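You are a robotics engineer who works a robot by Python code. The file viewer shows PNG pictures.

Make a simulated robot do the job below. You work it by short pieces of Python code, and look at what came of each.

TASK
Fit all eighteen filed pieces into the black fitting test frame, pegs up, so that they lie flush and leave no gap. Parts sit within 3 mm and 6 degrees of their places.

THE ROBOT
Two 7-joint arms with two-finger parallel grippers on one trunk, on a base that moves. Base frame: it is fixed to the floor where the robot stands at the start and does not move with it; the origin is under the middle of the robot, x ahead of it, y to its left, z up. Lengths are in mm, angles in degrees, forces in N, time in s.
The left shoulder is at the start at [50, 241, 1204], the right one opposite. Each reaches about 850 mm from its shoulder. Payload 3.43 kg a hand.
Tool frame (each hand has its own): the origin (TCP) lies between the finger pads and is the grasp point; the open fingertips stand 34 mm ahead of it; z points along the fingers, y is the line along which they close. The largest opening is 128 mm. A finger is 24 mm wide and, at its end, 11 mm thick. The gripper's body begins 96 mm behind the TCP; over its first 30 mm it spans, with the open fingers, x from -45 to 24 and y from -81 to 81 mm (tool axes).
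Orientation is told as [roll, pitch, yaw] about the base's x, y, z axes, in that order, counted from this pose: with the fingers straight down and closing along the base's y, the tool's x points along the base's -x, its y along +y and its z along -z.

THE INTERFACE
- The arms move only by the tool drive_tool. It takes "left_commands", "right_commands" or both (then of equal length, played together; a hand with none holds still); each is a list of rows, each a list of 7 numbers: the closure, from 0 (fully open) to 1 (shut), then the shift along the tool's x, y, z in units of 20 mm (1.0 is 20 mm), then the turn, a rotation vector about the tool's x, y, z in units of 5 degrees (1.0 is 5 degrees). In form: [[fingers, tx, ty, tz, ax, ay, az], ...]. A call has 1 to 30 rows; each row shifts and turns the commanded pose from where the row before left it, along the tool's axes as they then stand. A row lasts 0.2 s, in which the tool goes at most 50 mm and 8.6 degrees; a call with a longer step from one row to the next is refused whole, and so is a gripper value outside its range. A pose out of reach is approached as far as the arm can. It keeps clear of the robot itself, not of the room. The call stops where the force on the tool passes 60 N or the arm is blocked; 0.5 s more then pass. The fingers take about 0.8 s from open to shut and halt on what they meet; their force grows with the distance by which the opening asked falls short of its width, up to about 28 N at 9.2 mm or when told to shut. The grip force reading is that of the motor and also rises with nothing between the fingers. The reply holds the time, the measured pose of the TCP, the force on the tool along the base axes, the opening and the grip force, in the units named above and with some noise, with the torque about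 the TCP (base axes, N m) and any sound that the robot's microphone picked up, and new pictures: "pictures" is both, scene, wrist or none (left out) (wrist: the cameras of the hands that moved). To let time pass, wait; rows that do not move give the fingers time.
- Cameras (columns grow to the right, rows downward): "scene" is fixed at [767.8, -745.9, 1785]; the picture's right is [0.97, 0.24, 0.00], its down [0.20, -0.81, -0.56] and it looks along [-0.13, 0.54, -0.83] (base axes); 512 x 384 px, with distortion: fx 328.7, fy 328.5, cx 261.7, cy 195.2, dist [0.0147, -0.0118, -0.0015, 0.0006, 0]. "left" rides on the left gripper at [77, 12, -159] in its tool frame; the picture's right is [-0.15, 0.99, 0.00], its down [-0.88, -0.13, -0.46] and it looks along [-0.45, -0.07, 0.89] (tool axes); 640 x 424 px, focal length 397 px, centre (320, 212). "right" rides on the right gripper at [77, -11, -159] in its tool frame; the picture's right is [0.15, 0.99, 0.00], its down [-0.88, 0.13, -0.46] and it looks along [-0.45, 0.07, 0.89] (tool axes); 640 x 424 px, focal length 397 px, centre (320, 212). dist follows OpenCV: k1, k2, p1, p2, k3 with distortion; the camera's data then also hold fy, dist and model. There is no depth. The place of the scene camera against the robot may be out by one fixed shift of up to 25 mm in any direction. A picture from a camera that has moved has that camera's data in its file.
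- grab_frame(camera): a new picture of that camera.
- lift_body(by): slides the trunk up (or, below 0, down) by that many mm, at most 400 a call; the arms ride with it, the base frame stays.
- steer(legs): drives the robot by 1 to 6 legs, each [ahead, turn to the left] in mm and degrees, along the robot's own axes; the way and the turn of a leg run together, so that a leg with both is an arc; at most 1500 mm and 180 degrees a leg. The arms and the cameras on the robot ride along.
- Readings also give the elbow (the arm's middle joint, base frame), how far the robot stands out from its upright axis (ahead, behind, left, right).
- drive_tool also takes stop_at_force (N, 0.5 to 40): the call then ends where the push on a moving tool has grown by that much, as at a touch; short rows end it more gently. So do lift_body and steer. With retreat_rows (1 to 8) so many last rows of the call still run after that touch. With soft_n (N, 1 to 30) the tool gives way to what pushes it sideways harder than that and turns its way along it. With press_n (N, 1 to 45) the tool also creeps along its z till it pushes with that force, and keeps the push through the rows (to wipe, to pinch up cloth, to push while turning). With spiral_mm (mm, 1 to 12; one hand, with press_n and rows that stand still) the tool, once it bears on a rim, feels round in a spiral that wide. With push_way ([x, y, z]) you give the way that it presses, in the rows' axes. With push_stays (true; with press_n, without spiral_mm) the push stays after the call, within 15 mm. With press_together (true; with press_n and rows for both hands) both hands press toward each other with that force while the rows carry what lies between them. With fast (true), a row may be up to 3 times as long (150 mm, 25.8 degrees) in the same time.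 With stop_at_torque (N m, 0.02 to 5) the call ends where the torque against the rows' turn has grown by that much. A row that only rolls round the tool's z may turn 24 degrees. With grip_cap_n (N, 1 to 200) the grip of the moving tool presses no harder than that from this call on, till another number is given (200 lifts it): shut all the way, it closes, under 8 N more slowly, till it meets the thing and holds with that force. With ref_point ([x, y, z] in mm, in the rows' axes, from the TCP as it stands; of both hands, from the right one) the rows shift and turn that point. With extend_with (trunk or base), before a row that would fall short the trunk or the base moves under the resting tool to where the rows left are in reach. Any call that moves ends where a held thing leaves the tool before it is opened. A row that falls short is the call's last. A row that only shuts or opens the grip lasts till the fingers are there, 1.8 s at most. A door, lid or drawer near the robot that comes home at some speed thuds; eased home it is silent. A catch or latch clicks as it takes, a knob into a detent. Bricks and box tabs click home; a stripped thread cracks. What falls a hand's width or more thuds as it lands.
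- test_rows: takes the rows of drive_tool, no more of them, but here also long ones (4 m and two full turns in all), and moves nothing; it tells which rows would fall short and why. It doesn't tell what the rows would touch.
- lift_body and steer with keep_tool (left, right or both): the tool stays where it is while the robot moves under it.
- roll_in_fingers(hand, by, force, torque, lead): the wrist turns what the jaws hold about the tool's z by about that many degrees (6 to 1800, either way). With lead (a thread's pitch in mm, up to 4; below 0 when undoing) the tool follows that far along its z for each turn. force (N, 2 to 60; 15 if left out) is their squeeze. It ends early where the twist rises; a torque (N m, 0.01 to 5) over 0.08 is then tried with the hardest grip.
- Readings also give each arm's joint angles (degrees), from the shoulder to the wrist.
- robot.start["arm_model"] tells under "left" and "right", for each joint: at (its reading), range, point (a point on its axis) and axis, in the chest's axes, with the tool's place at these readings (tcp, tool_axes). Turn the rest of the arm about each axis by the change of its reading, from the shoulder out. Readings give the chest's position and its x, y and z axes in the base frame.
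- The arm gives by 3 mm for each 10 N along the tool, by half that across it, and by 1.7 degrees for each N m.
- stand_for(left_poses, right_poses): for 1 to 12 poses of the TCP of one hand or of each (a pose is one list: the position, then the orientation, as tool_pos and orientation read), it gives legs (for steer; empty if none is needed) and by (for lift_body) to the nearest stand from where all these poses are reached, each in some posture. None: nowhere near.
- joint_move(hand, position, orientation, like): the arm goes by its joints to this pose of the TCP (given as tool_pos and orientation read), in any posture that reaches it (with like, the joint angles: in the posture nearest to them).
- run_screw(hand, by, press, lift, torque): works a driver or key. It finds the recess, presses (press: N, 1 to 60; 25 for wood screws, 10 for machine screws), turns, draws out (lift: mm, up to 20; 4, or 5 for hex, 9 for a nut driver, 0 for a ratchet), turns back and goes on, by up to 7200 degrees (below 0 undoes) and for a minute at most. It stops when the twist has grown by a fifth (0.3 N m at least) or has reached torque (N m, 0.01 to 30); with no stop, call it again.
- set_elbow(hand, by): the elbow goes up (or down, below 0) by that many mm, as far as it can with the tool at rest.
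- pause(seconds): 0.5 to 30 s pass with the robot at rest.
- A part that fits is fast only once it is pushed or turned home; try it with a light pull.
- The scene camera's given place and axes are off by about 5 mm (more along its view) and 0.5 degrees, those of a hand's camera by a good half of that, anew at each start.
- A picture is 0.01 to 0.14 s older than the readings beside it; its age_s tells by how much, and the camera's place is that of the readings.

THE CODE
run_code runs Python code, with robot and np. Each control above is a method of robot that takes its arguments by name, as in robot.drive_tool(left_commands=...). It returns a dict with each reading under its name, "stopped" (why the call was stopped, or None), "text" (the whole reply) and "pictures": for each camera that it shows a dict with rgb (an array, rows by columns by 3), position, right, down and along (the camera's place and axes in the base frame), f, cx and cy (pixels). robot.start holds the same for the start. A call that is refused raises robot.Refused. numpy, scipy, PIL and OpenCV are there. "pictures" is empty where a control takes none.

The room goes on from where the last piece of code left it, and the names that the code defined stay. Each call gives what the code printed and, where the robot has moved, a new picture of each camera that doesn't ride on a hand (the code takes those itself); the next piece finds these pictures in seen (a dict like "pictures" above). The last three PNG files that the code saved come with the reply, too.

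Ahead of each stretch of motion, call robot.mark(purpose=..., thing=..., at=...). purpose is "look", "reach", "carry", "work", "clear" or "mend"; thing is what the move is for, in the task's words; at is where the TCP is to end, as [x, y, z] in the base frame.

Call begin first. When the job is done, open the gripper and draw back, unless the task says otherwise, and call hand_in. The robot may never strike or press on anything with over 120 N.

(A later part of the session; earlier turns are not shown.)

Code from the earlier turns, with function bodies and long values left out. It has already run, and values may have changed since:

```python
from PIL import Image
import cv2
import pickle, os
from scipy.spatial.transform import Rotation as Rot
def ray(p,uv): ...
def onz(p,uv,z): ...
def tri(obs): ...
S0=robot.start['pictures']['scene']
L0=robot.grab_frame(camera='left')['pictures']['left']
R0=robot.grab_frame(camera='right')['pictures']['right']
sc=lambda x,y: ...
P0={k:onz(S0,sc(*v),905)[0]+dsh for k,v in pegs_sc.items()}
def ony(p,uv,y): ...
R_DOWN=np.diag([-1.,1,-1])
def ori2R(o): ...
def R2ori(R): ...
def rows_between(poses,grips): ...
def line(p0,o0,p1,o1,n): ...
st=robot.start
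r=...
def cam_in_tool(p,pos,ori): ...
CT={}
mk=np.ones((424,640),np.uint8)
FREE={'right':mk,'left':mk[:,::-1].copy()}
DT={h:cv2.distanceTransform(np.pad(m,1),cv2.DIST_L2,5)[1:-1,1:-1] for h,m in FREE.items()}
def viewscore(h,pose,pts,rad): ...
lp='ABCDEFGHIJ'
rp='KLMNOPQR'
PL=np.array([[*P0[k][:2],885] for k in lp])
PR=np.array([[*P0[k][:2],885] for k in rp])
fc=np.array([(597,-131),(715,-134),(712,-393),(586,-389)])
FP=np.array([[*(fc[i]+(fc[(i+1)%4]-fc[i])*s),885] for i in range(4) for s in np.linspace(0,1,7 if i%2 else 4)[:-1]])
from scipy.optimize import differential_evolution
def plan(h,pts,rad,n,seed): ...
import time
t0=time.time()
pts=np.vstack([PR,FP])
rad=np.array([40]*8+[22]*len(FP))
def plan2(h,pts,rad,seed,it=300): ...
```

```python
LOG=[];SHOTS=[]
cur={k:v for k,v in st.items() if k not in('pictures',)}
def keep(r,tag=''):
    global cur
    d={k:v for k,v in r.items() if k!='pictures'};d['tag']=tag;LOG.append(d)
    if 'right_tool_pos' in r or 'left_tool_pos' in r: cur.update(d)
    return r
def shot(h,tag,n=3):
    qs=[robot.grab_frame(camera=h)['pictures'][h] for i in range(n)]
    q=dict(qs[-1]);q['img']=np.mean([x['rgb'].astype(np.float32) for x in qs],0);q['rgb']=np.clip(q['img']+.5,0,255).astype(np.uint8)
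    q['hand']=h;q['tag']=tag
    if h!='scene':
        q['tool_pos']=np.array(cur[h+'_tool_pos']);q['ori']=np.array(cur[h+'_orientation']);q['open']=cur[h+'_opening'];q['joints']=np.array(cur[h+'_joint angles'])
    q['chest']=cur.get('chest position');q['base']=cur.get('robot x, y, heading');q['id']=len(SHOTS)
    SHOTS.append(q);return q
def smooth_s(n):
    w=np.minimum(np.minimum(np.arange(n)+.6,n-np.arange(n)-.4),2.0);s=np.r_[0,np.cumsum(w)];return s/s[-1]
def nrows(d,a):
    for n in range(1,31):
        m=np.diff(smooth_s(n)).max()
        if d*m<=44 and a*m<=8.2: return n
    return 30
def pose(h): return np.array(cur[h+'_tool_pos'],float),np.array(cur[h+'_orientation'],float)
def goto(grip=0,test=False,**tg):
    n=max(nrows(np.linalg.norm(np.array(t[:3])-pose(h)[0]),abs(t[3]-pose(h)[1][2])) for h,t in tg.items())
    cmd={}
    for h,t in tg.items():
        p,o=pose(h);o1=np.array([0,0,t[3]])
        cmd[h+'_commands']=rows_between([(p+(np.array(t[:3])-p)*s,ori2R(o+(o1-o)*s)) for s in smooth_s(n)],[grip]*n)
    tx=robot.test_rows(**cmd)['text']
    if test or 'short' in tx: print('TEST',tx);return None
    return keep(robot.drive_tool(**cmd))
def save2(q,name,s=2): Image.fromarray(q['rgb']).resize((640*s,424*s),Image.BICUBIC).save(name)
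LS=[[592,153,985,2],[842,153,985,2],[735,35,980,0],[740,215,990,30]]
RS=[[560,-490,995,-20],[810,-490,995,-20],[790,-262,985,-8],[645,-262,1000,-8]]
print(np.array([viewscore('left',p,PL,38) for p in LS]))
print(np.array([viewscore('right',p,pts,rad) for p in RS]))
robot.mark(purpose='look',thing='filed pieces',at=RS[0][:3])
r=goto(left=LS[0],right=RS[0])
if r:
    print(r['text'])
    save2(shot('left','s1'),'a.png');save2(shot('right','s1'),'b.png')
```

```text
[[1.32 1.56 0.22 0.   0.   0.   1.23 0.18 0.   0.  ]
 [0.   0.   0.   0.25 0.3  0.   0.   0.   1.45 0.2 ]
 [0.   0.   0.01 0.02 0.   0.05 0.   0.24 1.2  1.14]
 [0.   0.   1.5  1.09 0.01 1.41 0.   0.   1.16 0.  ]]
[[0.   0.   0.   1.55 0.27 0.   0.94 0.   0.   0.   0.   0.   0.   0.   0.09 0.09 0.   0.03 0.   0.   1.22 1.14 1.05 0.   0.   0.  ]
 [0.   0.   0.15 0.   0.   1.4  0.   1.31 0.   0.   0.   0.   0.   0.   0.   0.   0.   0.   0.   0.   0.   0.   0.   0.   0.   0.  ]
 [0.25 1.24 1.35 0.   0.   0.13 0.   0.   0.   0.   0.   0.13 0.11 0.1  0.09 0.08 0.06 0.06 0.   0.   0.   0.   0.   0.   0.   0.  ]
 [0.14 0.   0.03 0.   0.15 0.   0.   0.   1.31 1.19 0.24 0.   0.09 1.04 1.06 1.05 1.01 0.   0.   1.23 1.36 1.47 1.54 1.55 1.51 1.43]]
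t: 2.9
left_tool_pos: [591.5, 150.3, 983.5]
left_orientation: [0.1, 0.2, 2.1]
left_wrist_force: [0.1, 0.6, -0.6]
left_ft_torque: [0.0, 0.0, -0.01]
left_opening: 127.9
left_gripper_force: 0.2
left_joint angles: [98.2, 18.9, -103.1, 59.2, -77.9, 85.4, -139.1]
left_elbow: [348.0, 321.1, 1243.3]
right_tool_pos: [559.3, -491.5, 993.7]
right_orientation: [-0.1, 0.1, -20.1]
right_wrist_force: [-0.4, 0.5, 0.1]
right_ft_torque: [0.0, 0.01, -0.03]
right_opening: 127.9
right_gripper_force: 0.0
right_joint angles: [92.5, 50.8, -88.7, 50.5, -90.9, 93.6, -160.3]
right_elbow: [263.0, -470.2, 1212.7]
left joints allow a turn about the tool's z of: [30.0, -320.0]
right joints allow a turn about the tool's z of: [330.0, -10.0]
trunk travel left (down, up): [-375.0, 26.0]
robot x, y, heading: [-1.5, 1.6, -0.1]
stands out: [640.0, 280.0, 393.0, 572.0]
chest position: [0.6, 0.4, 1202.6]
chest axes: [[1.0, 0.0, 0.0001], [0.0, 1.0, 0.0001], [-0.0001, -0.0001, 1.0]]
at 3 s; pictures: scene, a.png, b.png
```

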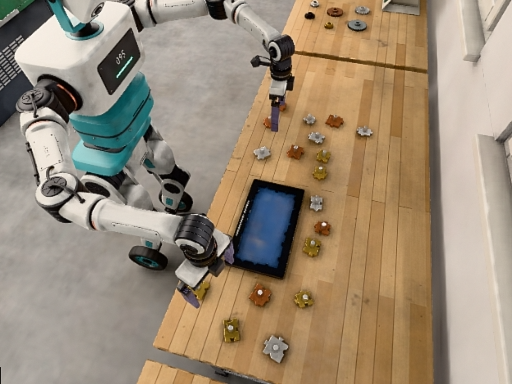

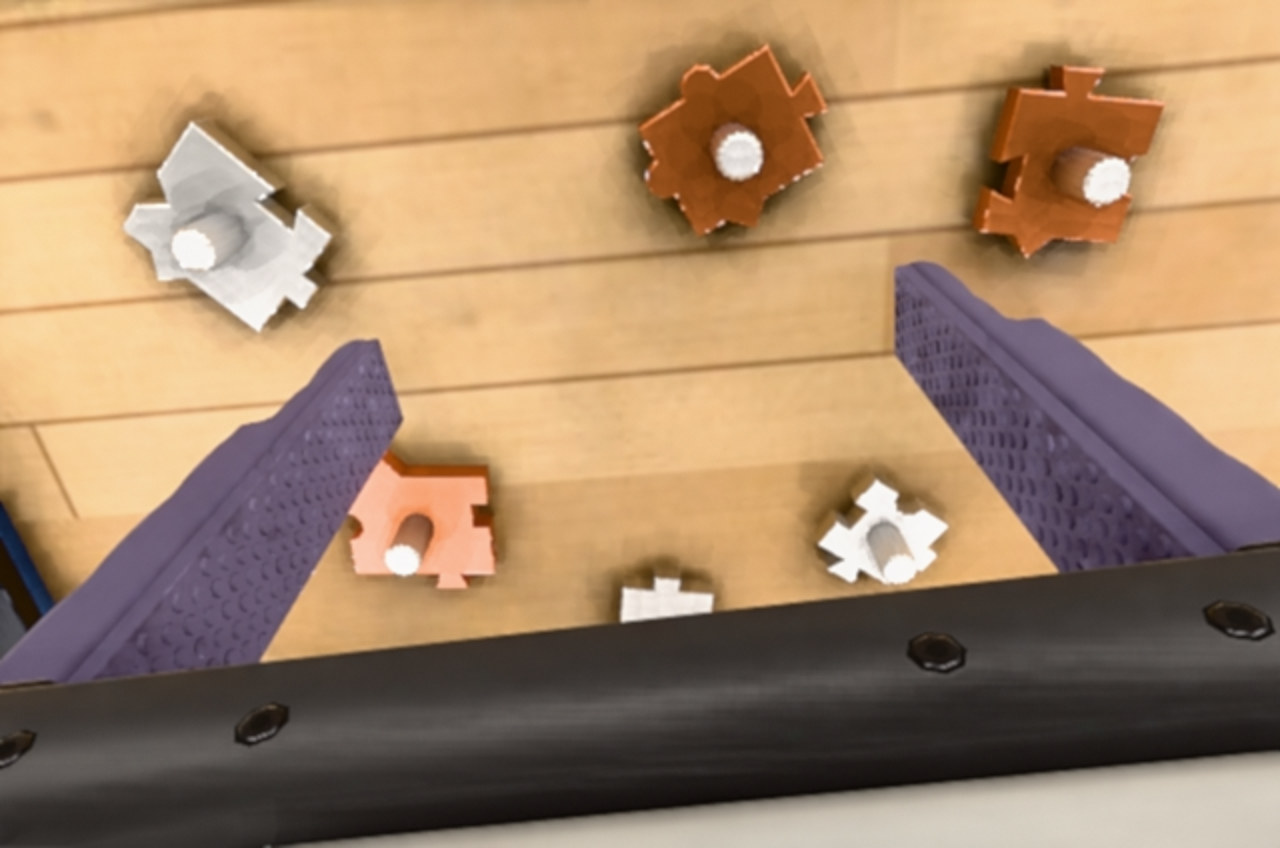

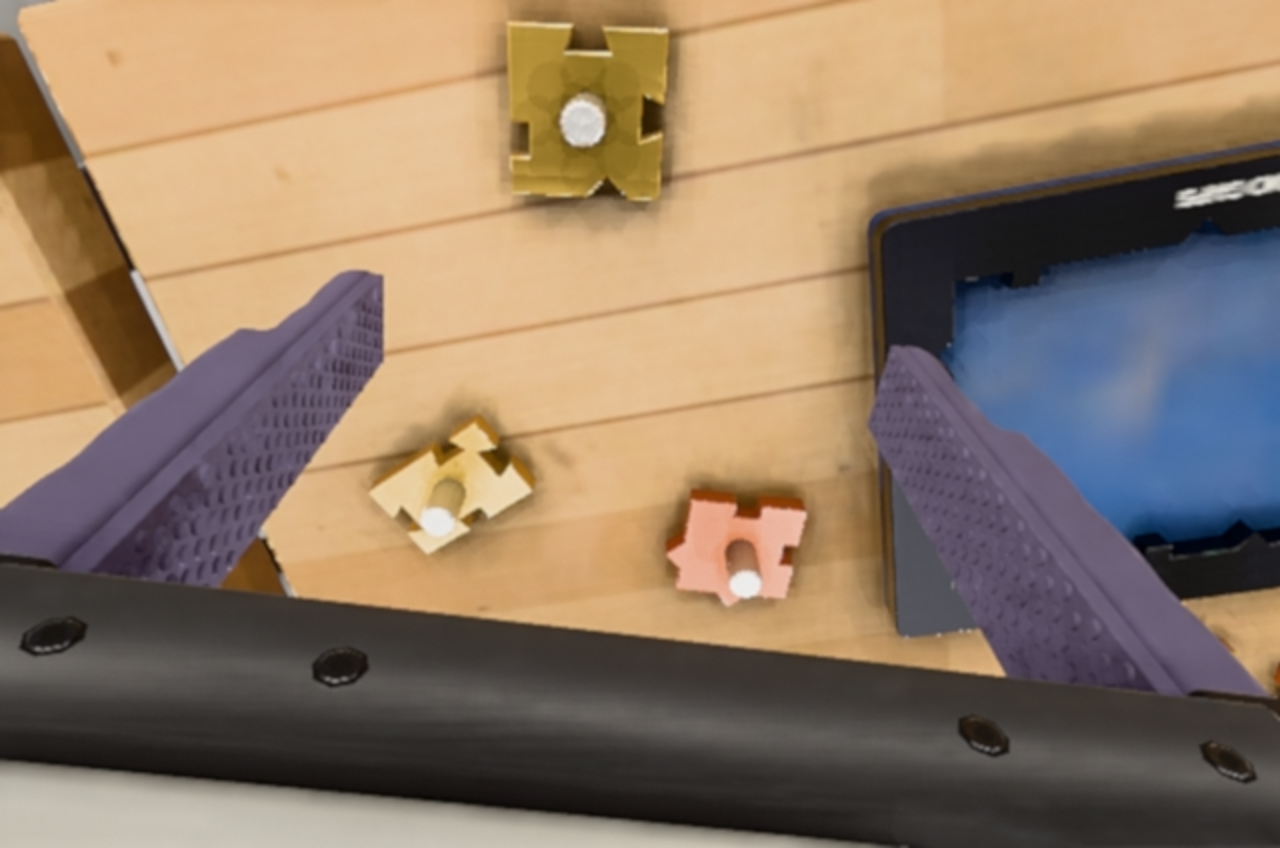

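```python
for d in range(90,200,15):
    print(d,viewscore('left',[591.5+d,150.3,983.5,2],PL,36),viewscore('right',[559.3+d,-491.5,993.7,-20],PR,40))
def plan3(h,pts,rad,fixed,n,seed,it=150):
    sg=1 if h=='left' else -1
    sh=np.array([300,241*sg]);S0_=np.array([viewscore(h,p,pts,rad) for p in fixed]).max(0)
    def f(x):
        x=x.reshape(n,4);S=np.array([viewscore(h,p,pts,rad) for p in x]+[S0_]).max(0)
        r=np.linalg.norm(x[:,:2]-sh,axis=1)
        return -S.min()-1.0*S.mean()+np.maximum(r-575,0).sum()*.01+np.maximum(280-r,0).sum()*.01
    yb=(20,350) if h=='left' else (-650,-180); yw=(0,40) if h=='left' else (-40,0)
    r=differential_evolution(f,[(560,900),yb,(970,1080),yw]*n,seed=seed,maxiter=it,popsize=10,polish=False,tol=1e-4)
    x=r.x.reshape(n,4);print(h,x,np.array([viewscore(h,p,pts,rad) for p in x]+[S0_]).max(0));return x
d=140
for s in [0,1]:
    plan3('left',PL,36,[[591.5+e,150.3,983.5,2] for e in (0,d,250)],2,s)
    plan3('right',pts,rad,[[559.3+e,-491.5,993.7,-20] for e in (0,d,250)],2,s)
```

```text
90 [0.   0.   0.05 0.18 0.   1.11 0.   0.1  0.28 0.  ] [0.   0.   0.1  0.   1.23 0.11 0.   0.12]
105 [0.   0.   0.04 0.19 0.   1.18 0.   0.22 0.2  0.  ] [0.   0.   0.18 0.   1.3  0.2  0.09 0.21]
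120 [0.   0.   0.13 0.12 0.   1.25 0.   1.36 0.12 0.  ] [0.   0.   0.24 0.   1.36 0.28 0.2  0.27]
135 [0.   0.   0.25 0.06 0.   1.32 0.   1.41 0.05 0.  ] [0.   0.   0.27 0.   1.43 0.92 1.39 0.18]
150 [0.   0.   1.52 0.   0.   1.39 0.   1.46 0.   0.1 ] [0.   0.   0.26 0.   1.49 0.98 0.21 0.09]
165 [0.   0.   0.19 0.   0.   1.46 0.   0.18 0.   0.21] [0.   0.   0.24 0.   1.55 1.04 0.09 0.01]
180 [0.   0.   0.05 0.   0.03 1.52 0.   0.04 0.02 1.02] [0.   0.   0.22 0.   0.21 1.1  0.   0.  ]
195 [0.   0.   0.   0.   0.12 1.59 0.   0.   0.13 1.06] [0.   0.   0.2  0.   0.09 1.17 0.   0.  ]
left [[791.34 113.2  970.1   26.19]
 [868.43 225.47 970.97  39.77]] [1.32 1.57 1.39 1.64 1.27 1.62 1.24 1.43 1.55 1.46]
right [[ 656.97 -210.38 1008.99  -10.88]
 [ 775.78 -266.68  970.12   -9.07]] [0.81 1.21 1.33 1.55 1.45 1.41 0.94 0.29 1.46 1.33 1.19 1.46 1.61 1.72 1.77 1.74 1.63 1.48 1.44 1.09 1.21 1.31 1.42 1.5  1.54 1.52]
left [[792.89 107.97 970.4   26.34]
 [864.57 232.27 970.35  39.63]] [1.32 1.57 1.37 1.66 1.27 1.6  1.24 1.43 1.55 1.48]
right [[ 657.71 -192.5  1010.33  -10.98]
 [ 820.05 -418.75 1032.99  -20.43]] [0.82 1.07 1.25 1.55 1.45 1.41 0.94 1.03 1.48 1.35 1.21 1.06 1.09 1.08 1.04 1.11 1.2  1.28 1.44 1.04 1.21 1.26 1.37 1.46 1.52 1.53]
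at 3 s; pictures: none, as the robot has not moved
```

```python
robot.mark(purpose='reach',thing='filed pieces',at=[809,-491,994])
r=keep(robot.steer(legs=[[147,0]]));print(r['text'])
save2(shot('left','s2'),'a.png');save2(shot('right','s2'),'b.png')
```

```text
t: 4.6
left_tool_pos: [739.7, 151.7, 983.8]
left_orientation: [0.2, 0.1, 2.3]
left_wrist_force: [0.3, -0.1, -0.1]
left_ft_torque: [0.01, -0.04, -0.01]
left_opening: 127.9
left_gripper_force: 0.1
left_joint angles: [98.2, 19.0, -103.1, 59.3, -77.9, 85.3, -139.1]
left_elbow: [492.7, 325.2, 1241.6]
right_tool_pos: [708.7, -489.1, 994.0]
right_orientation: [-0.1, 0.1, -20.1]
right_wrist_force: [0.3, -0.3, 0.8]
right_ft_torque: [-0.03, 0.03, 0.01]
right_opening: 127.9
right_gripper_force: 0.0
right_joint angles: [92.5, 50.9, -88.6, 50.8, -91.0, 93.6, -160.1]
right_elbow: [408.8, -470.6, 1214.6]
trunk travel left (down, up): [-374.0, 27.0]
robot x, y, heading: [149.6, 1.6, 0.1]
stands out: [641.0, 280.0, 393.0, 571.0]
chest position: [148.0, -0.4, 1202.9]
chest axes: [[1.0, 0.0015, -0.0006], [-0.0015, 1.0, 0.0], [0.0006, 0.0, 1.0]]
at 5 s; pictures: scene, a.png, b.png
```

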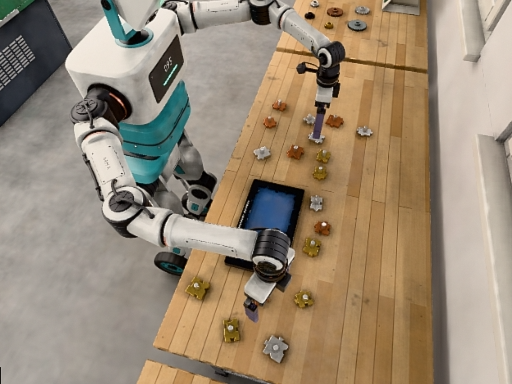

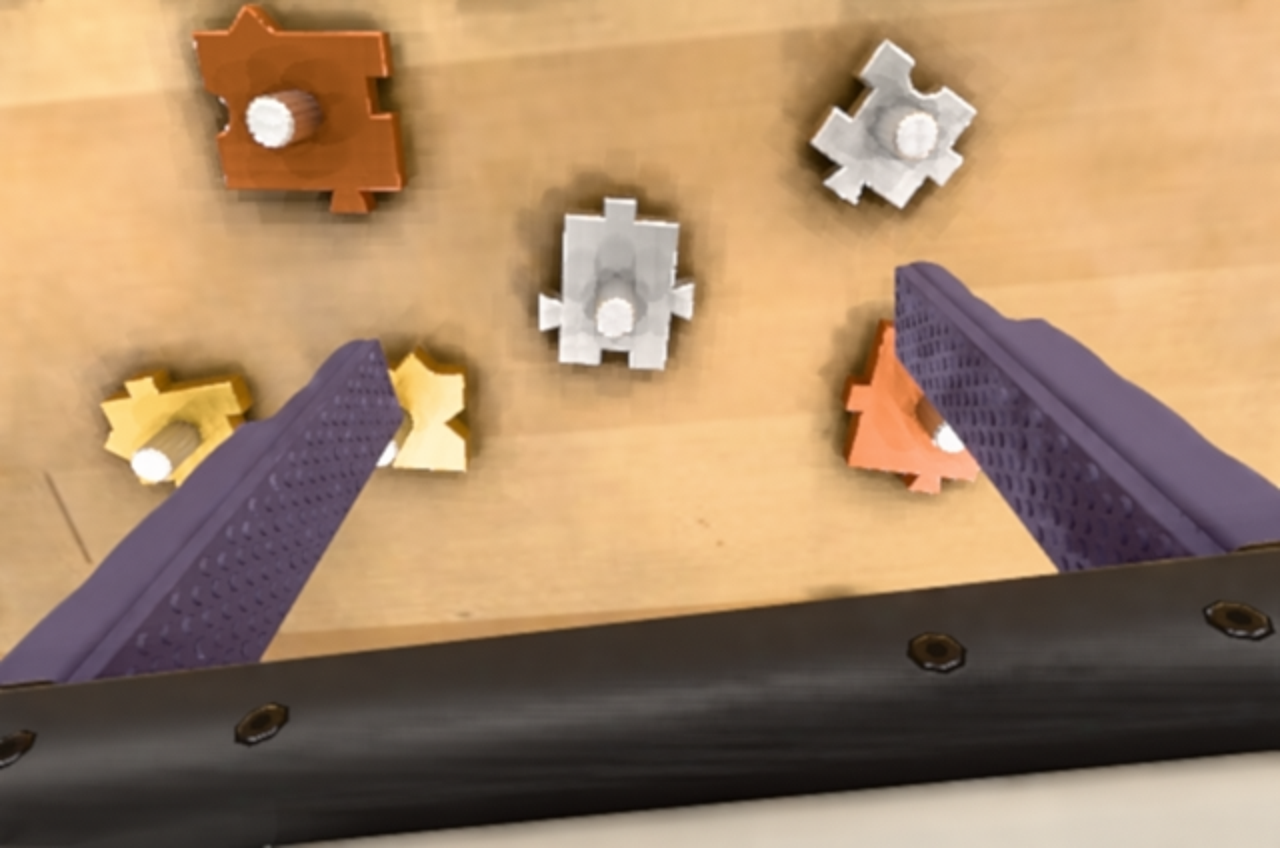

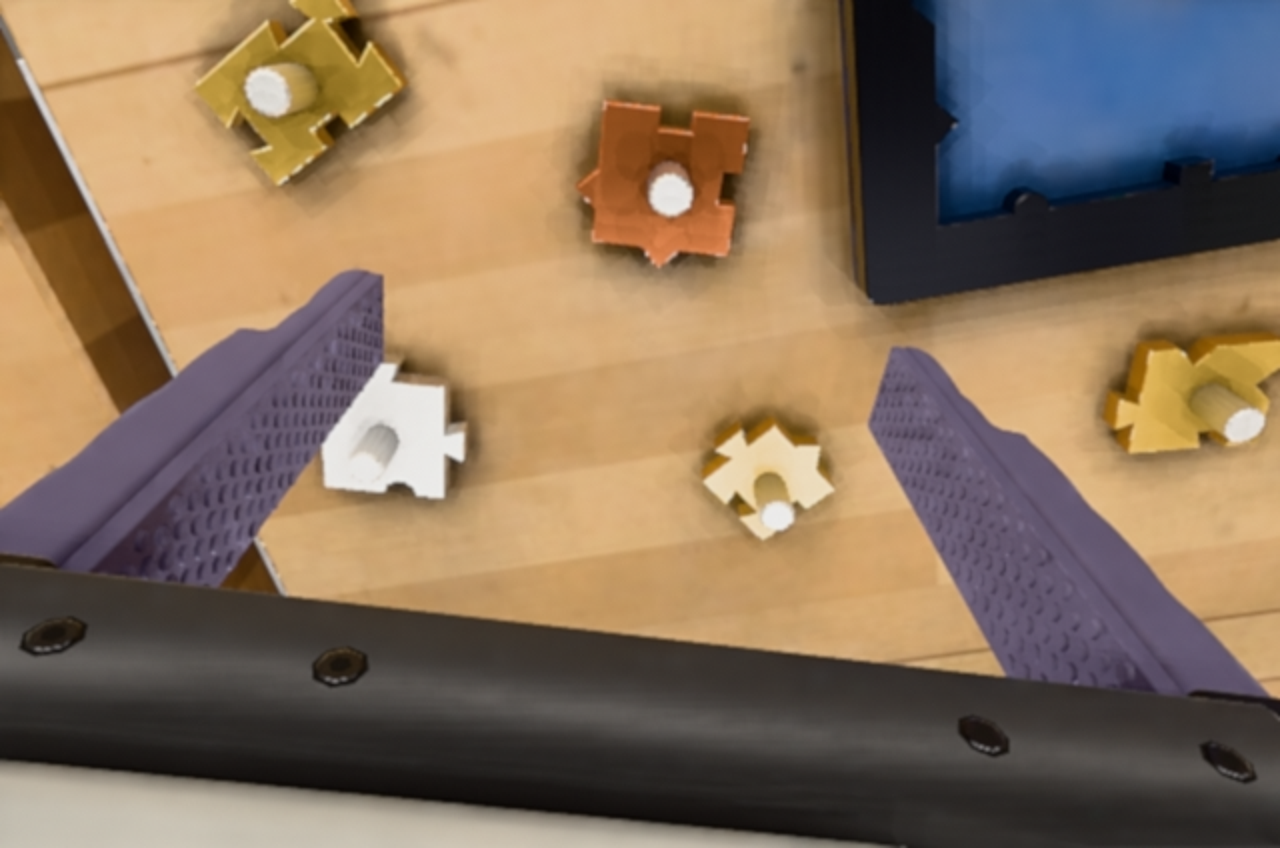

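```python
r=keep(robot.steer(legs=[[103,0]]));print(r['text'])
save2(shot('left','s3'),'a.png');save2(shot('right','s3'),'b.png')
```

```text
t: 6.0
left_tool_pos: [841.1, 153.6, 982.9]
left_orientation: [0.2, 0.1, 2.3]
left_wrist_force: [-0.2, -0.5, -0.3]
left_ft_torque: [-0.02, -0.01, 0.05]
left_opening: 127.9
left_gripper_force: 0.2
left_joint angles: [98.2, 19.0, -103.1, 59.3, -77.9, 85.3, -139.0]
left_elbow: [596.8, 326.3, 1239.6]
right_tool_pos: [811.1, -488.3, 995.2]
right_orientation: [-0.1, 0.1, -20.1]
right_wrist_force: [0.5, 0.7, -0.2]
right_ft_torque: [0.01, 0.01, 0.02]
right_opening: 127.9
right_gripper_force: 0.1
right_joint angles: [92.5, 50.9, -88.6, 50.8, -91.0, 93.6, -160.1]
right_elbow: [511.6, -467.7, 1211.9]
trunk travel left (down, up): [-374.0, 27.0]
robot x, y, heading: [249.0, -1.1, 0.0]
stands out: [641.0, 280.0, 393.0, 571.0]
chest position: [250.1, 0.1, 1202.8]
chest axes: [[1.0, 0.0015, -0.0007], [-0.0015, 1.0, 0.0], [0.0007, 0.0, 1.0]]
at 6 s; pictures: scene, a.png, b.png
```

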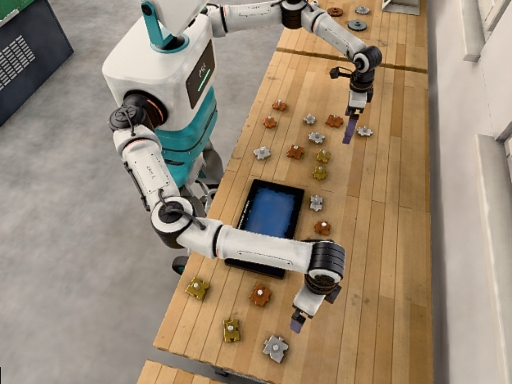

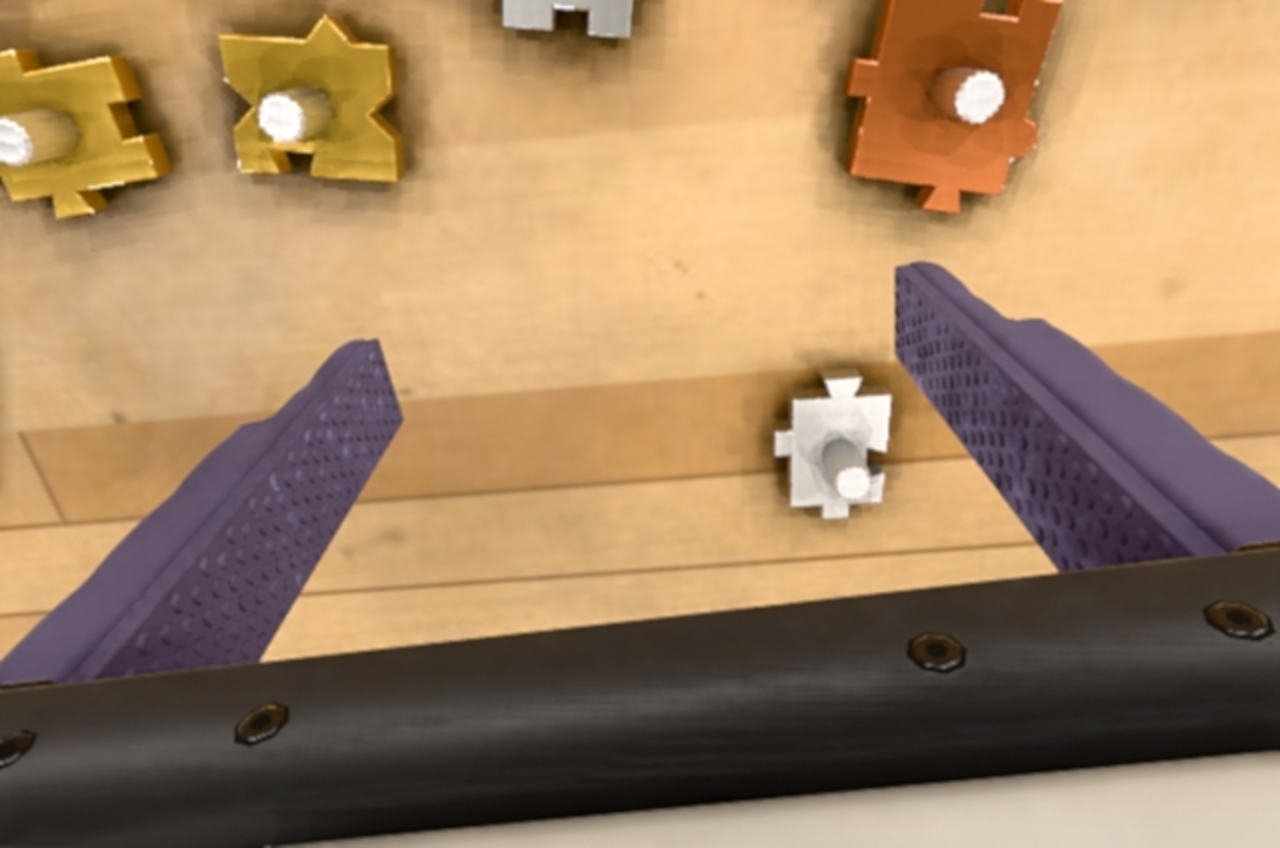

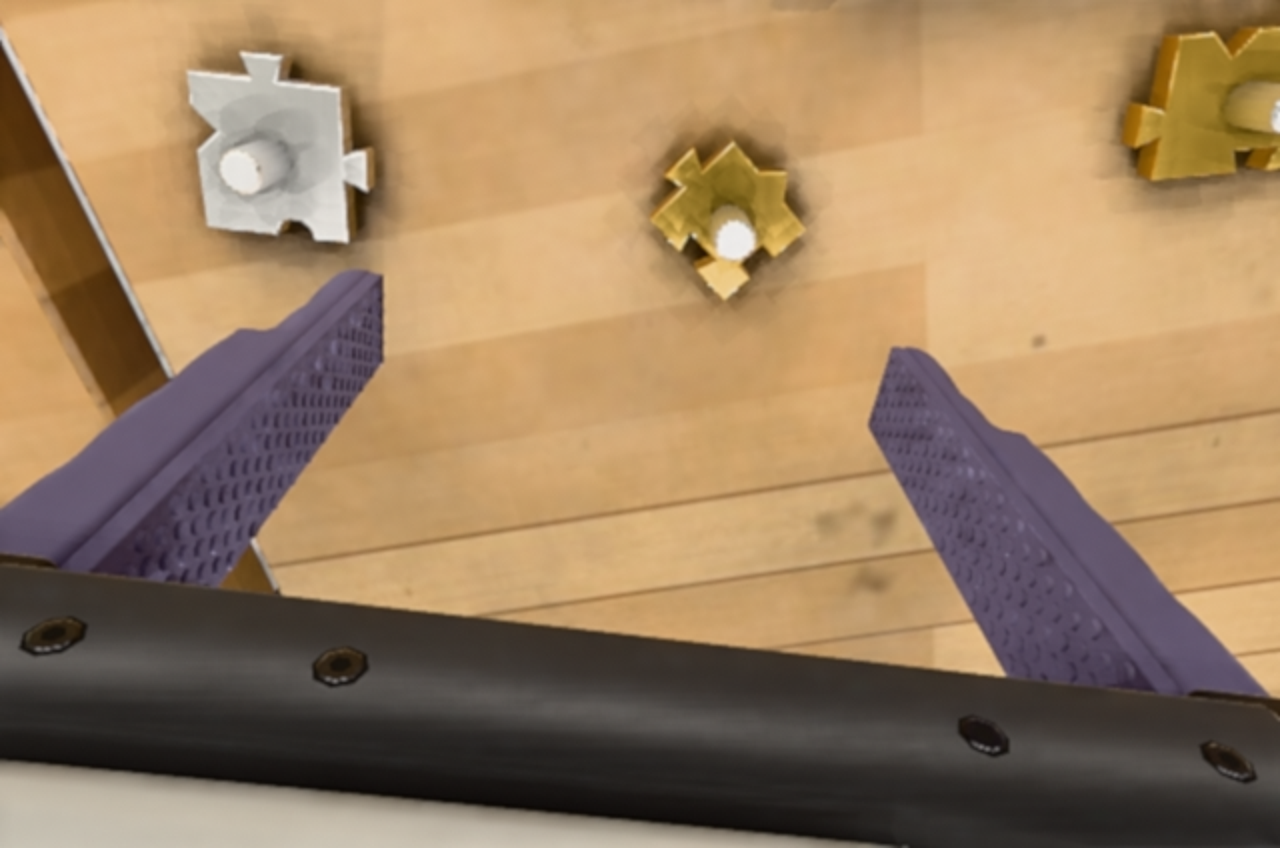

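```python
x=plan3('left',PL[[3,9,8]],33,[[0,0,1000,0]],1,0,60)
sub=np.vstack([PR[:3],FP]);subr=np.array([36]*3+[18]*len(FP))
fixedR=[[559.3,-491.5,993.7,-20],[708.7,-489,994,-20]]
for s in range(3): y=plan3('right',sub,subr,fixedR,2,s,120)
```

```text
left [[839.84 110.12 970.02   3.77]] [1.42 1.42 1.66]
right [[ 774.71 -266.4   970.82  -15.13]
 [ 658.15 -198.69  991.79  -10.03]] [1.26 1.22 1.31 1.56 1.41 1.25 1.09 1.12 1.75 1.76 1.7  1.57 1.4  1.48 1.09 1.21 1.34 1.47 1.57 1.63 1.63]
right [[ 766.94 -260.02  994.05  -36.44]
 [ 659.57 -187.16  970.06  -11.89]] [1.35 1.19 1.16 1.73 1.55 1.35 1.16 1.18 1.63 1.54 1.41 1.24 1.32 1.48 1.22 1.21 1.34 1.51 1.66 1.76 1.78]
right [[ 765.32 -257.5   995.44  -36.48]
 [ 657.4  -193.11  970.51  -10.95]] [1.34 1.17 1.14 1.69 1.52 1.33 1.14 1.17 1.61 1.52 1.4  1.24 1.32 1.48 1.21 1.21 1.37 1.53 1.67 1.76 1.76]
at 6 s; pictures: none, as the robot has not moved
```

```python
robot.mark(purpose='look',thing='filed pieces',at=[785,-255,985])
print(viewscore('right',[785,-255,985,-25],sub,subr),viewscore('left',[828,110,975,4],PL,34))
r=goto(left=[828,110,975,4],right=[780,-258,985,-28])
if r:
    print(r['text'])
    save2(shot('left','s4'),'a.png');save2(shot('right','s4'),'b.png')
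```

```text
[1.37 1.26 1.26 0.   0.   0.   0.   0.   0.09 1.67 1.56 1.41 1.24 0.21 0.   0.   0.   0.   0.   0.   0.  ] [0.   0.   0.   1.35 0.11 0.   0.   0.   1.58 1.36]
t: 8.1
left_tool_pos: [828.8, 109.9, 977.4]
left_orientation: [-0.3, 0.2, 3.7]
left_wrist_force: [0.5, -0.6, 0.2]
left_ft_torque: [0.01, -0.02, -0.01]
left_opening: 127.9
left_gripper_force: 0.1
left_joint angles: [97.1, 15.5, -102.9, 61.5, -78.4, 83.6, -131.7]
left_elbow: [601.4, 307.3, 1241.1]
right_tool_pos: [777.8, -259.5, 983.7]
right_orientation: [0.0, -0.1, -27.6]
right_wrist_force: [-0.2, 0.0, -0.6]
right_ft_torque: [-0.04, 0.0, -0.02]
right_opening: 127.9
right_gripper_force: 0.0
right_joint angles: [89.8, 43.7, -87.4, 84.6, -90.6, 92.4, -111.3]
right_elbow: [537.4, -439.3, 1209.1]
left joints allow a turn about the tool's z of: [40.0, -310.0]
right joints allow a turn about the tool's z of: [280.0, -60.0]
trunk travel left (down, up): [-374.0, 27.0]
robot x, y, heading: [249.5, -1.1, 0.0]
stands out: [627.0, 280.0, 375.0, 505.0]
chest position: [249.3, 0.2, 1207.3]
chest axes: [[1.0, 0.0015, 0.0], [-0.0015, 1.0, 0.0001], [0.0, -0.0001, 1.0]]
at 8 s; pictures: scene, a.png, b.png
```

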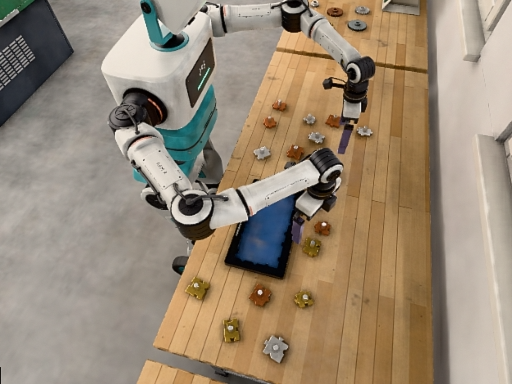

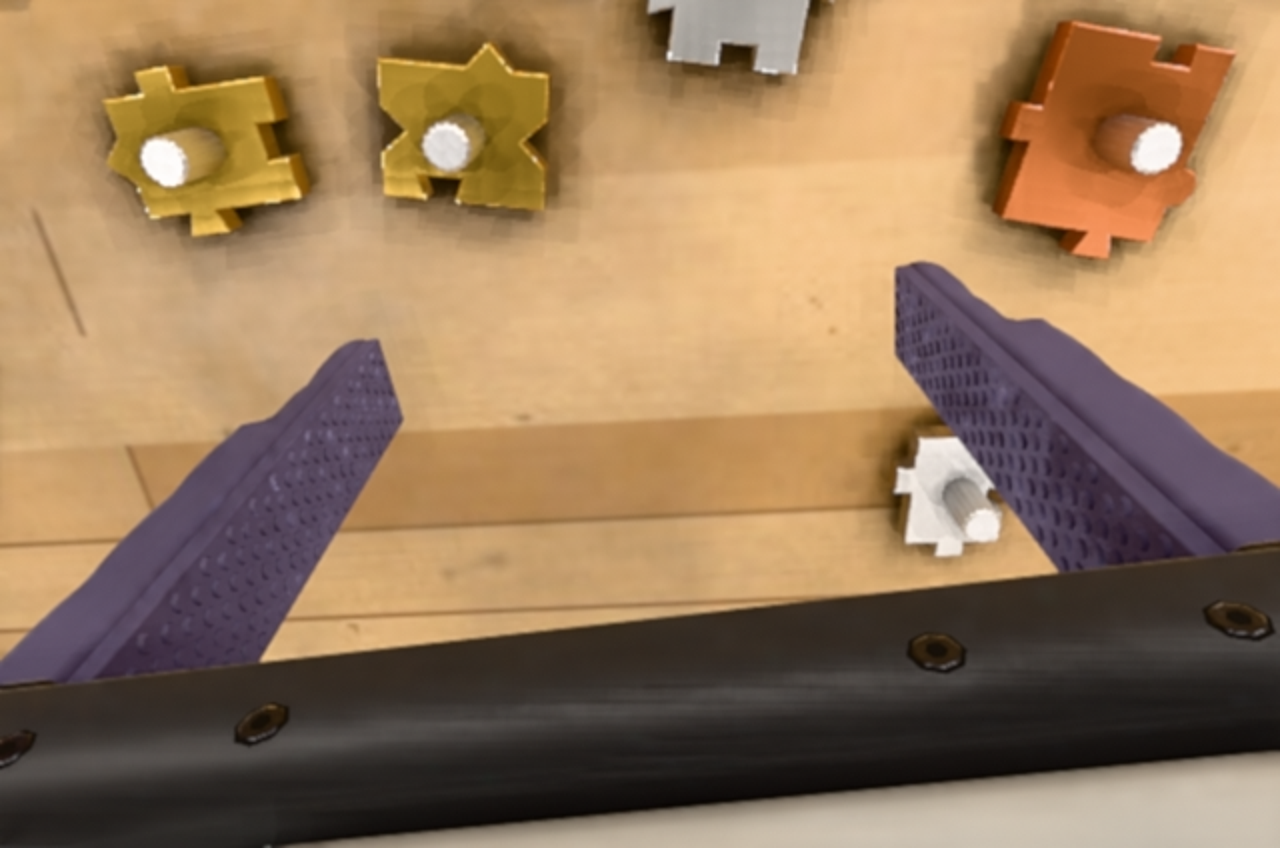

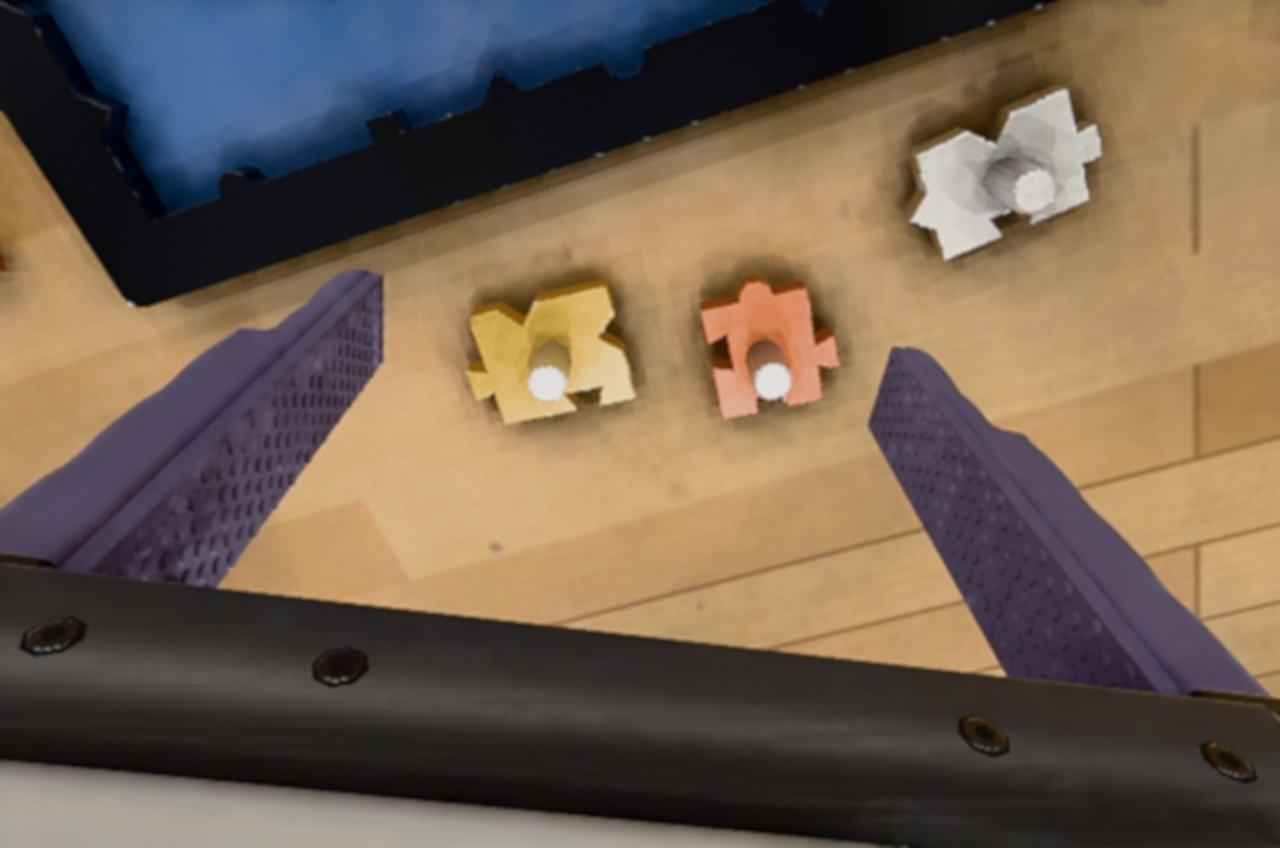

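```python
robot.mark(purpose='look',thing='fitting test frame',at=[652,-200,985])
r=goto(right=[652,-200,985,-10])
if r:
    print(r['text'])
    q=shot('right','s5',5);save2(q,'a.png')
    Image.fromarray((255*(q['img']/255)**0.5).astype(np.uint8)).resize((1280,848),Image.BICUBIC).save('b.png')
```

```text
t: 9.4
left_tool_pos: [828.2, 109.9, 976.5]
left_orientation: [-0.4, 0.1, 3.9]
left_wrist_force: [0.3, 0.2, 0.0]
left_ft_torque: [-0.01, -0.01, 0.01]
left_opening: 127.9
left_gripper_force: 0.0
left_joint angles: [97.2, 15.6, -102.8, 61.5, -78.4, 83.6, -131.8]
left_elbow: [601.4, 307.3, 1241.1]
right_tool_pos: [651.9, -199.1, 986.3]
right_orientation: [0.2, -0.1, -10.3]
right_wrist_force: [-0.7, -0.2, -0.5]
right_ft_torque: [-0.01, 0.01, -0.02]
right_opening: 127.9
right_gripper_force: 0.0
right_joint angles: [88.8, 50.1, -85.7, 116.4, -89.2, 93.3, -103.3]
right_elbow: [516.0, -470.4, 1203.0]
right joints allow a turn about the tool's z of: [270.0, -60.0]
trunk travel left (down, up): [-379.0, 23.0]
robot x, y, heading: [249.5, -1.1, 0.0]
stands out: [627.0, 280.0, 375.0, 527.0]
chest position: [249.2, 0.1, 1207.2]
chest axes: [[1.0, 0.0015, 0.0001], [-0.0015, 1.0, 0.0001], [-0.0001, -0.0001, 1.0]]
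at 9 s; pictures: scene, a.png, b.png
```

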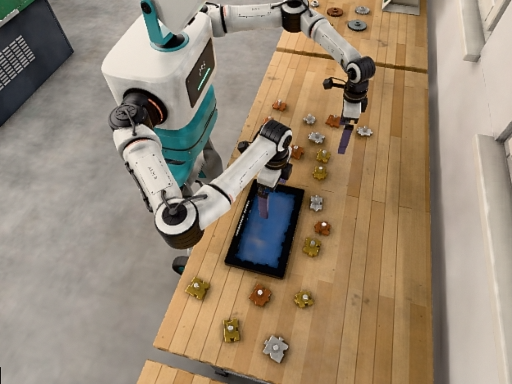

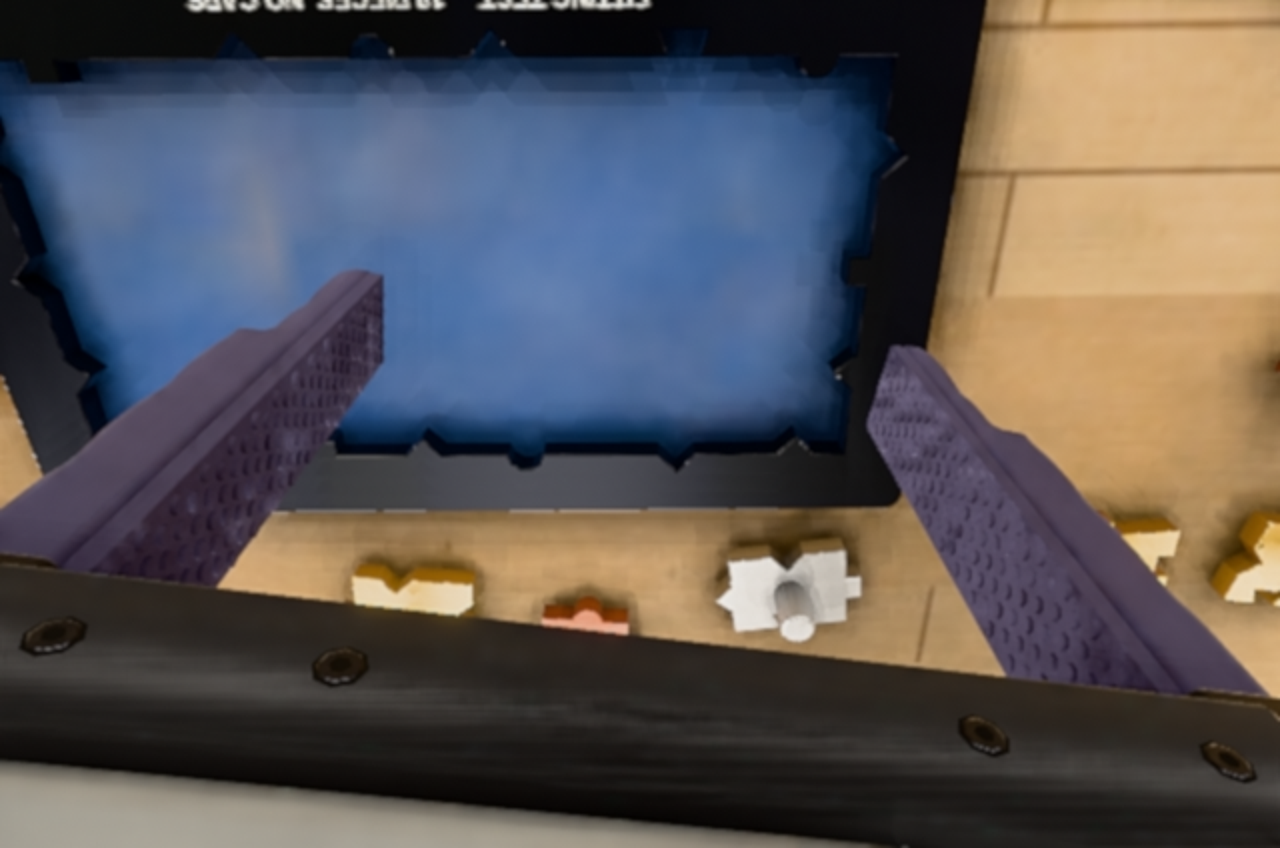

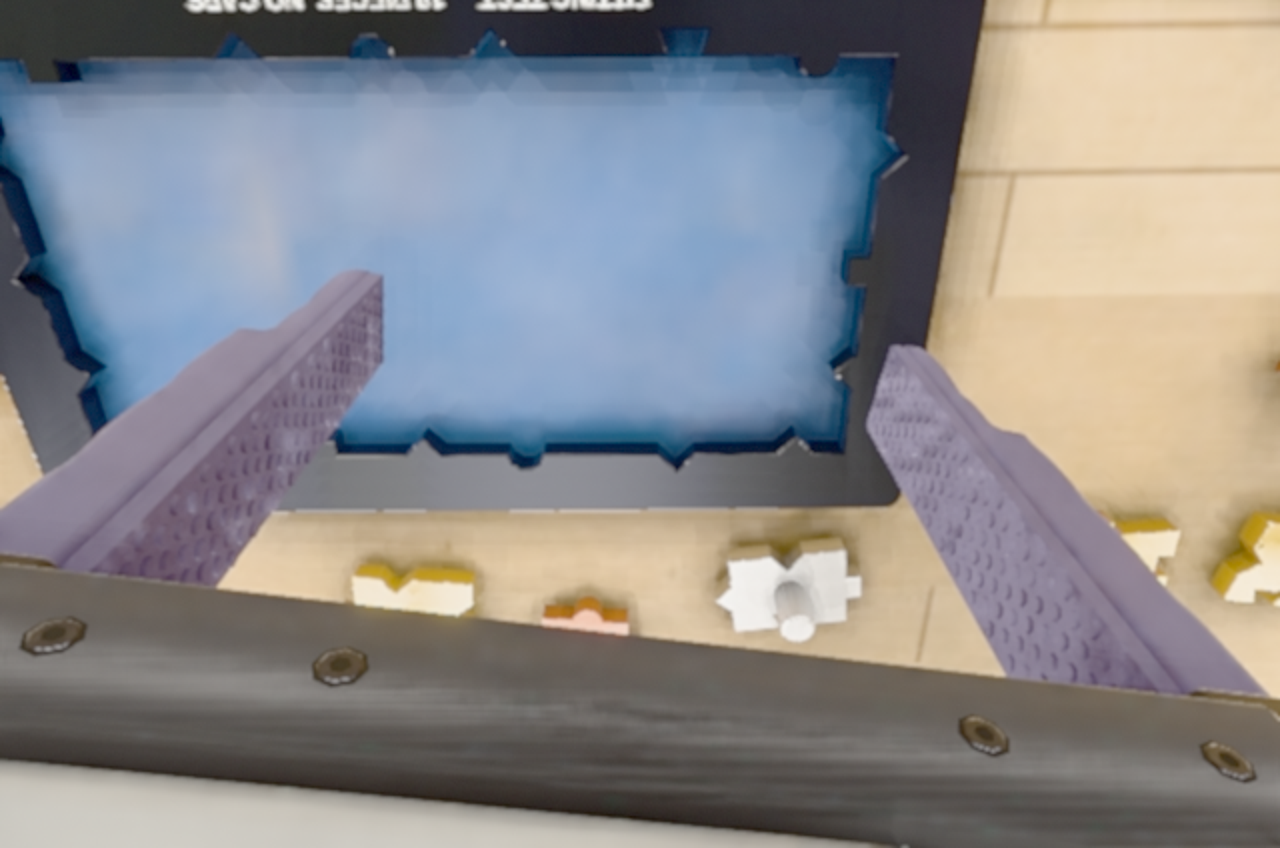

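```python
pickle.dump((SHOTS,LOG,L0,R0,S0),open('data.pkl','wb'))
u2=lambda x,y:((x+.5)/2-.5,(y+.5)/2-.5)
PEG={0:dict(G=(194,249),B=(739,155),A=(1107,181),H=(403,559),C=(898,568)),2:dict(H=(270,122),C=(915,135),F=(615,318),J=(151,464)),4:dict(I=(282,117),D=(980,96),E=(852,482)),6:dict(J=(163,161),I=(446,147),D=(1156,147),E=(982,524)),1:dict(N=(583,121),Q=(437,521),O=(745,583)),3:dict(Q=(268,91),O=(671,192),R=(367,465),P=(777,515),M=(1243,425)),5:dict(R=(243,171),P=(735,240)),7:dict(M=(546,384),L=(772,381),K=(1034,191)),8:dict(K=(797,627))}
for k in P0:
    ob=[(SHOTS[i],u2(*d[k])) for i,d in PEG.items() if k in d]
    if len(ob)>1: X,e=tri(ob);print(k,X,np.round(e,2))
print('corners')
for ob in [[(0,(486,476)),(2,(382,32))],[(0,(494,573)),(2,(396,190))],[(0,(875,480)),(2,(888,41))],[(1,(806,511)),(3,(749,118))],[(1,(691,502)),(3,(606,102))],[(3,(444,497)),(5,(348,242))],[(3,(833,489)),(5,(804,229))],[(3,(872,303)),(7,(135,305))],[(1,(898,636)),(3,(872,303))],[(7,(946,260)),(8,(736,631))]]:
    X,e=tri([(SHOTS[i],u2(*uv)) for i,uv in ob]);print(X,np.round(e,2))
print('table')
for ob in [[(4,(701,295)),(6,(833,330))],[(2,(719,543)),(4,(701,295))],[(1,(843,467)),(3,(799,67))],[(7,(1195,252)),(8,(918,661))]]:
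    X,e=tri([(SHOTS[i],u2(*uv)) for i,uv in ob]);print(X,np.round(e,2))
for q in SHOTS:
    t,Rc=cam_in_tool(q,q['tool_pos'],q['ori']);print(q['id'],q['hand'],t,Rot.from_matrix(Rc).as_euler('xyz',degrees=True))
```

```text
C [698.15 231.53 915.97] [1.16 1.16]
D [791.7  249.15 914.45] [0.5 0.5]
E [908.79 216.54 915.25] [0.79 0.79]
H [676.35  56.52 912.08] [1.17 1.17]
I [777.33  59.33 907.93] [0.54 0.54]
J [774.57 -13.84 916.51] [0.88 0.88]
K [ 782.6  -143.98  910.75] [0.42 0.42]
M [ 793.32 -297.75  911.12] [0.67 0.67]
O [ 678.37 -475.65  912.25] [0.75 0.75]
P [ 800.09 -458.08  909.61] [0. 0.]
Q [ 628.5  -581.91  911.11] [0.69 0.69]
R [ 750.42 -598.05  909.32] [0.16 0.16]
corners
[657.53  86.87 891.59] [1.11 1.11]
[700.85  80.85 892.46] [0.57 0.57]
[675.3  229.51 892.79] [1.58 1.58]
[ 665.33 -447.55  890.93] [0.31 0.31]
[ 651.97 -490.49  891.14] [0.91 0.91]
[ 780.35 -584.    888.49] [0.07 0.07]
[ 806.53 -433.86  889.19] [0.05 0.05]
[ 729.27 -415.57  898.  ] [0.92 0.92]
[ 730.01 -416.82  898.33] [0.97 0.97]
[ 802.92 -164.63  889.22] [0.15 0.15]
table
[849.51 172.56 881.28] [0.56 0.56]
[846.57 172.44 888.61] [0.03 0.03]
[ 654.95 -429.38  880.26] [0.66 0.66]
[831.82 -82.4  878.9 ] [0.02 0.02]
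0 left [  75.91   11.25 -159.82] [-27.14   0.06  98.57]
1 right [  76.28  -12.01 -159.45] [-27.14  -0.02  81.54]
2 left [  76.63   13.23 -159.82] [-27.03  -0.13  98.48]
3 right [  77.85  -12.37 -158.64] [-27.26  -0.09  81.47]
4 left [  76.92   10.94 -159.93] [-27.02  -0.15  98.41]
5 right [  77.04  -12.82 -157.84] [-27.25  -0.07  81.52]
6 left [  77.89   10.38 -158.69] [-27.27   0.03  98.33]
7 right [  76.98  -11.95 -158.23] [-27.24  -0.04  81.67]
8 right [  75.97  -11.68 -158.27] [-26.93  -0.17  81.49]
at 9 s; pictures: none, as the robot has not moved
```

```python
def camR(q): return np.array([q['right'],q['down'],q['along']]).T
def proj(q,X):
    Y=(np.asarray(X,float)-q['position'])@camR(q)
    return np.stack([q['f']*Y[...,0]/Y[...,2]+q['cx'],q['f']*Y[...,1]/Y[...,2]+q['cy']],-1)
def rot2(a):
    a=np.radians(a);return np.array([[np.cos(a),-np.sin(a)],[np.sin(a),np.cos(a)]])
def rectify(q,c,z,half,s,ang=0,img=None):
    # picture: right = local +x, up = local +y (seen from above)
    hx,hy=(half,half) if np.isscalar(half) else half
    gx,gy=np.meshgrid((np.arange(int(2*hx*s))+.5)/s-hx,hy-(np.arange(int(2*hy*s))+.5)/s)
    W=np.stack([gx,gy],-1)@rot2(ang).T+np.array(c[:2])
    uv=proj(q,np.dstack([W,np.full(gx.shape,z)])).astype(np.float32)
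    return cv2.remap(q['img'] if img is None else img,uv[...,0],uv[...,1],cv2.INTER_CUBIC)
BEST=dict(A=0,B=0,G=0,H=2,C=2,F=2,D=6,I=6,J=6,E=4,N=1,O=3,Q=3,R=5,P=5,K=7,L=7,M=7)
PC={k:onz(SHOTS[i],u2(*PEG[i][k]),911)[0][:2] for k,i in BEST.items()}
def sheet(ims,cols,name):
    h,w=ims[0].shape[:2];rows=-(-len(ims)//cols);S=np.zeros((rows*h,cols*w,3),np.uint8)
    for i,m in enumerate(ims): S[i//cols*h:(i//cols+1)*h,i%cols*w:(i%cols+1)*w]=np.clip(m,0,255)
    Image.fromarray(S).save(name)
def lab(m,t):
    m=np.ascontiguousarray(np.clip(m,0,255).astype(np.uint8));cv2.putText(m,t,(4,20),0,.65,(0,0,255),2);return m
ks=sorted(BEST)
ims=[lab(rectify(SHOTS[BEST[k]],PC[k],890,40,5),k) for k in ks]
sheet(ims[:9],3,'a.png');sheet(ims[9:],3,'b.png')
gam=lambda m:255*(np.clip(m,0,255)/255)**.5
sheet([gam(rectify(SHOTS[i],(648,-260),898,(165,95),4,-90)) for i in (8,7)],1,'c.png')
```

```text
at 9 s; pictures: a.png, b.png, c.png
```

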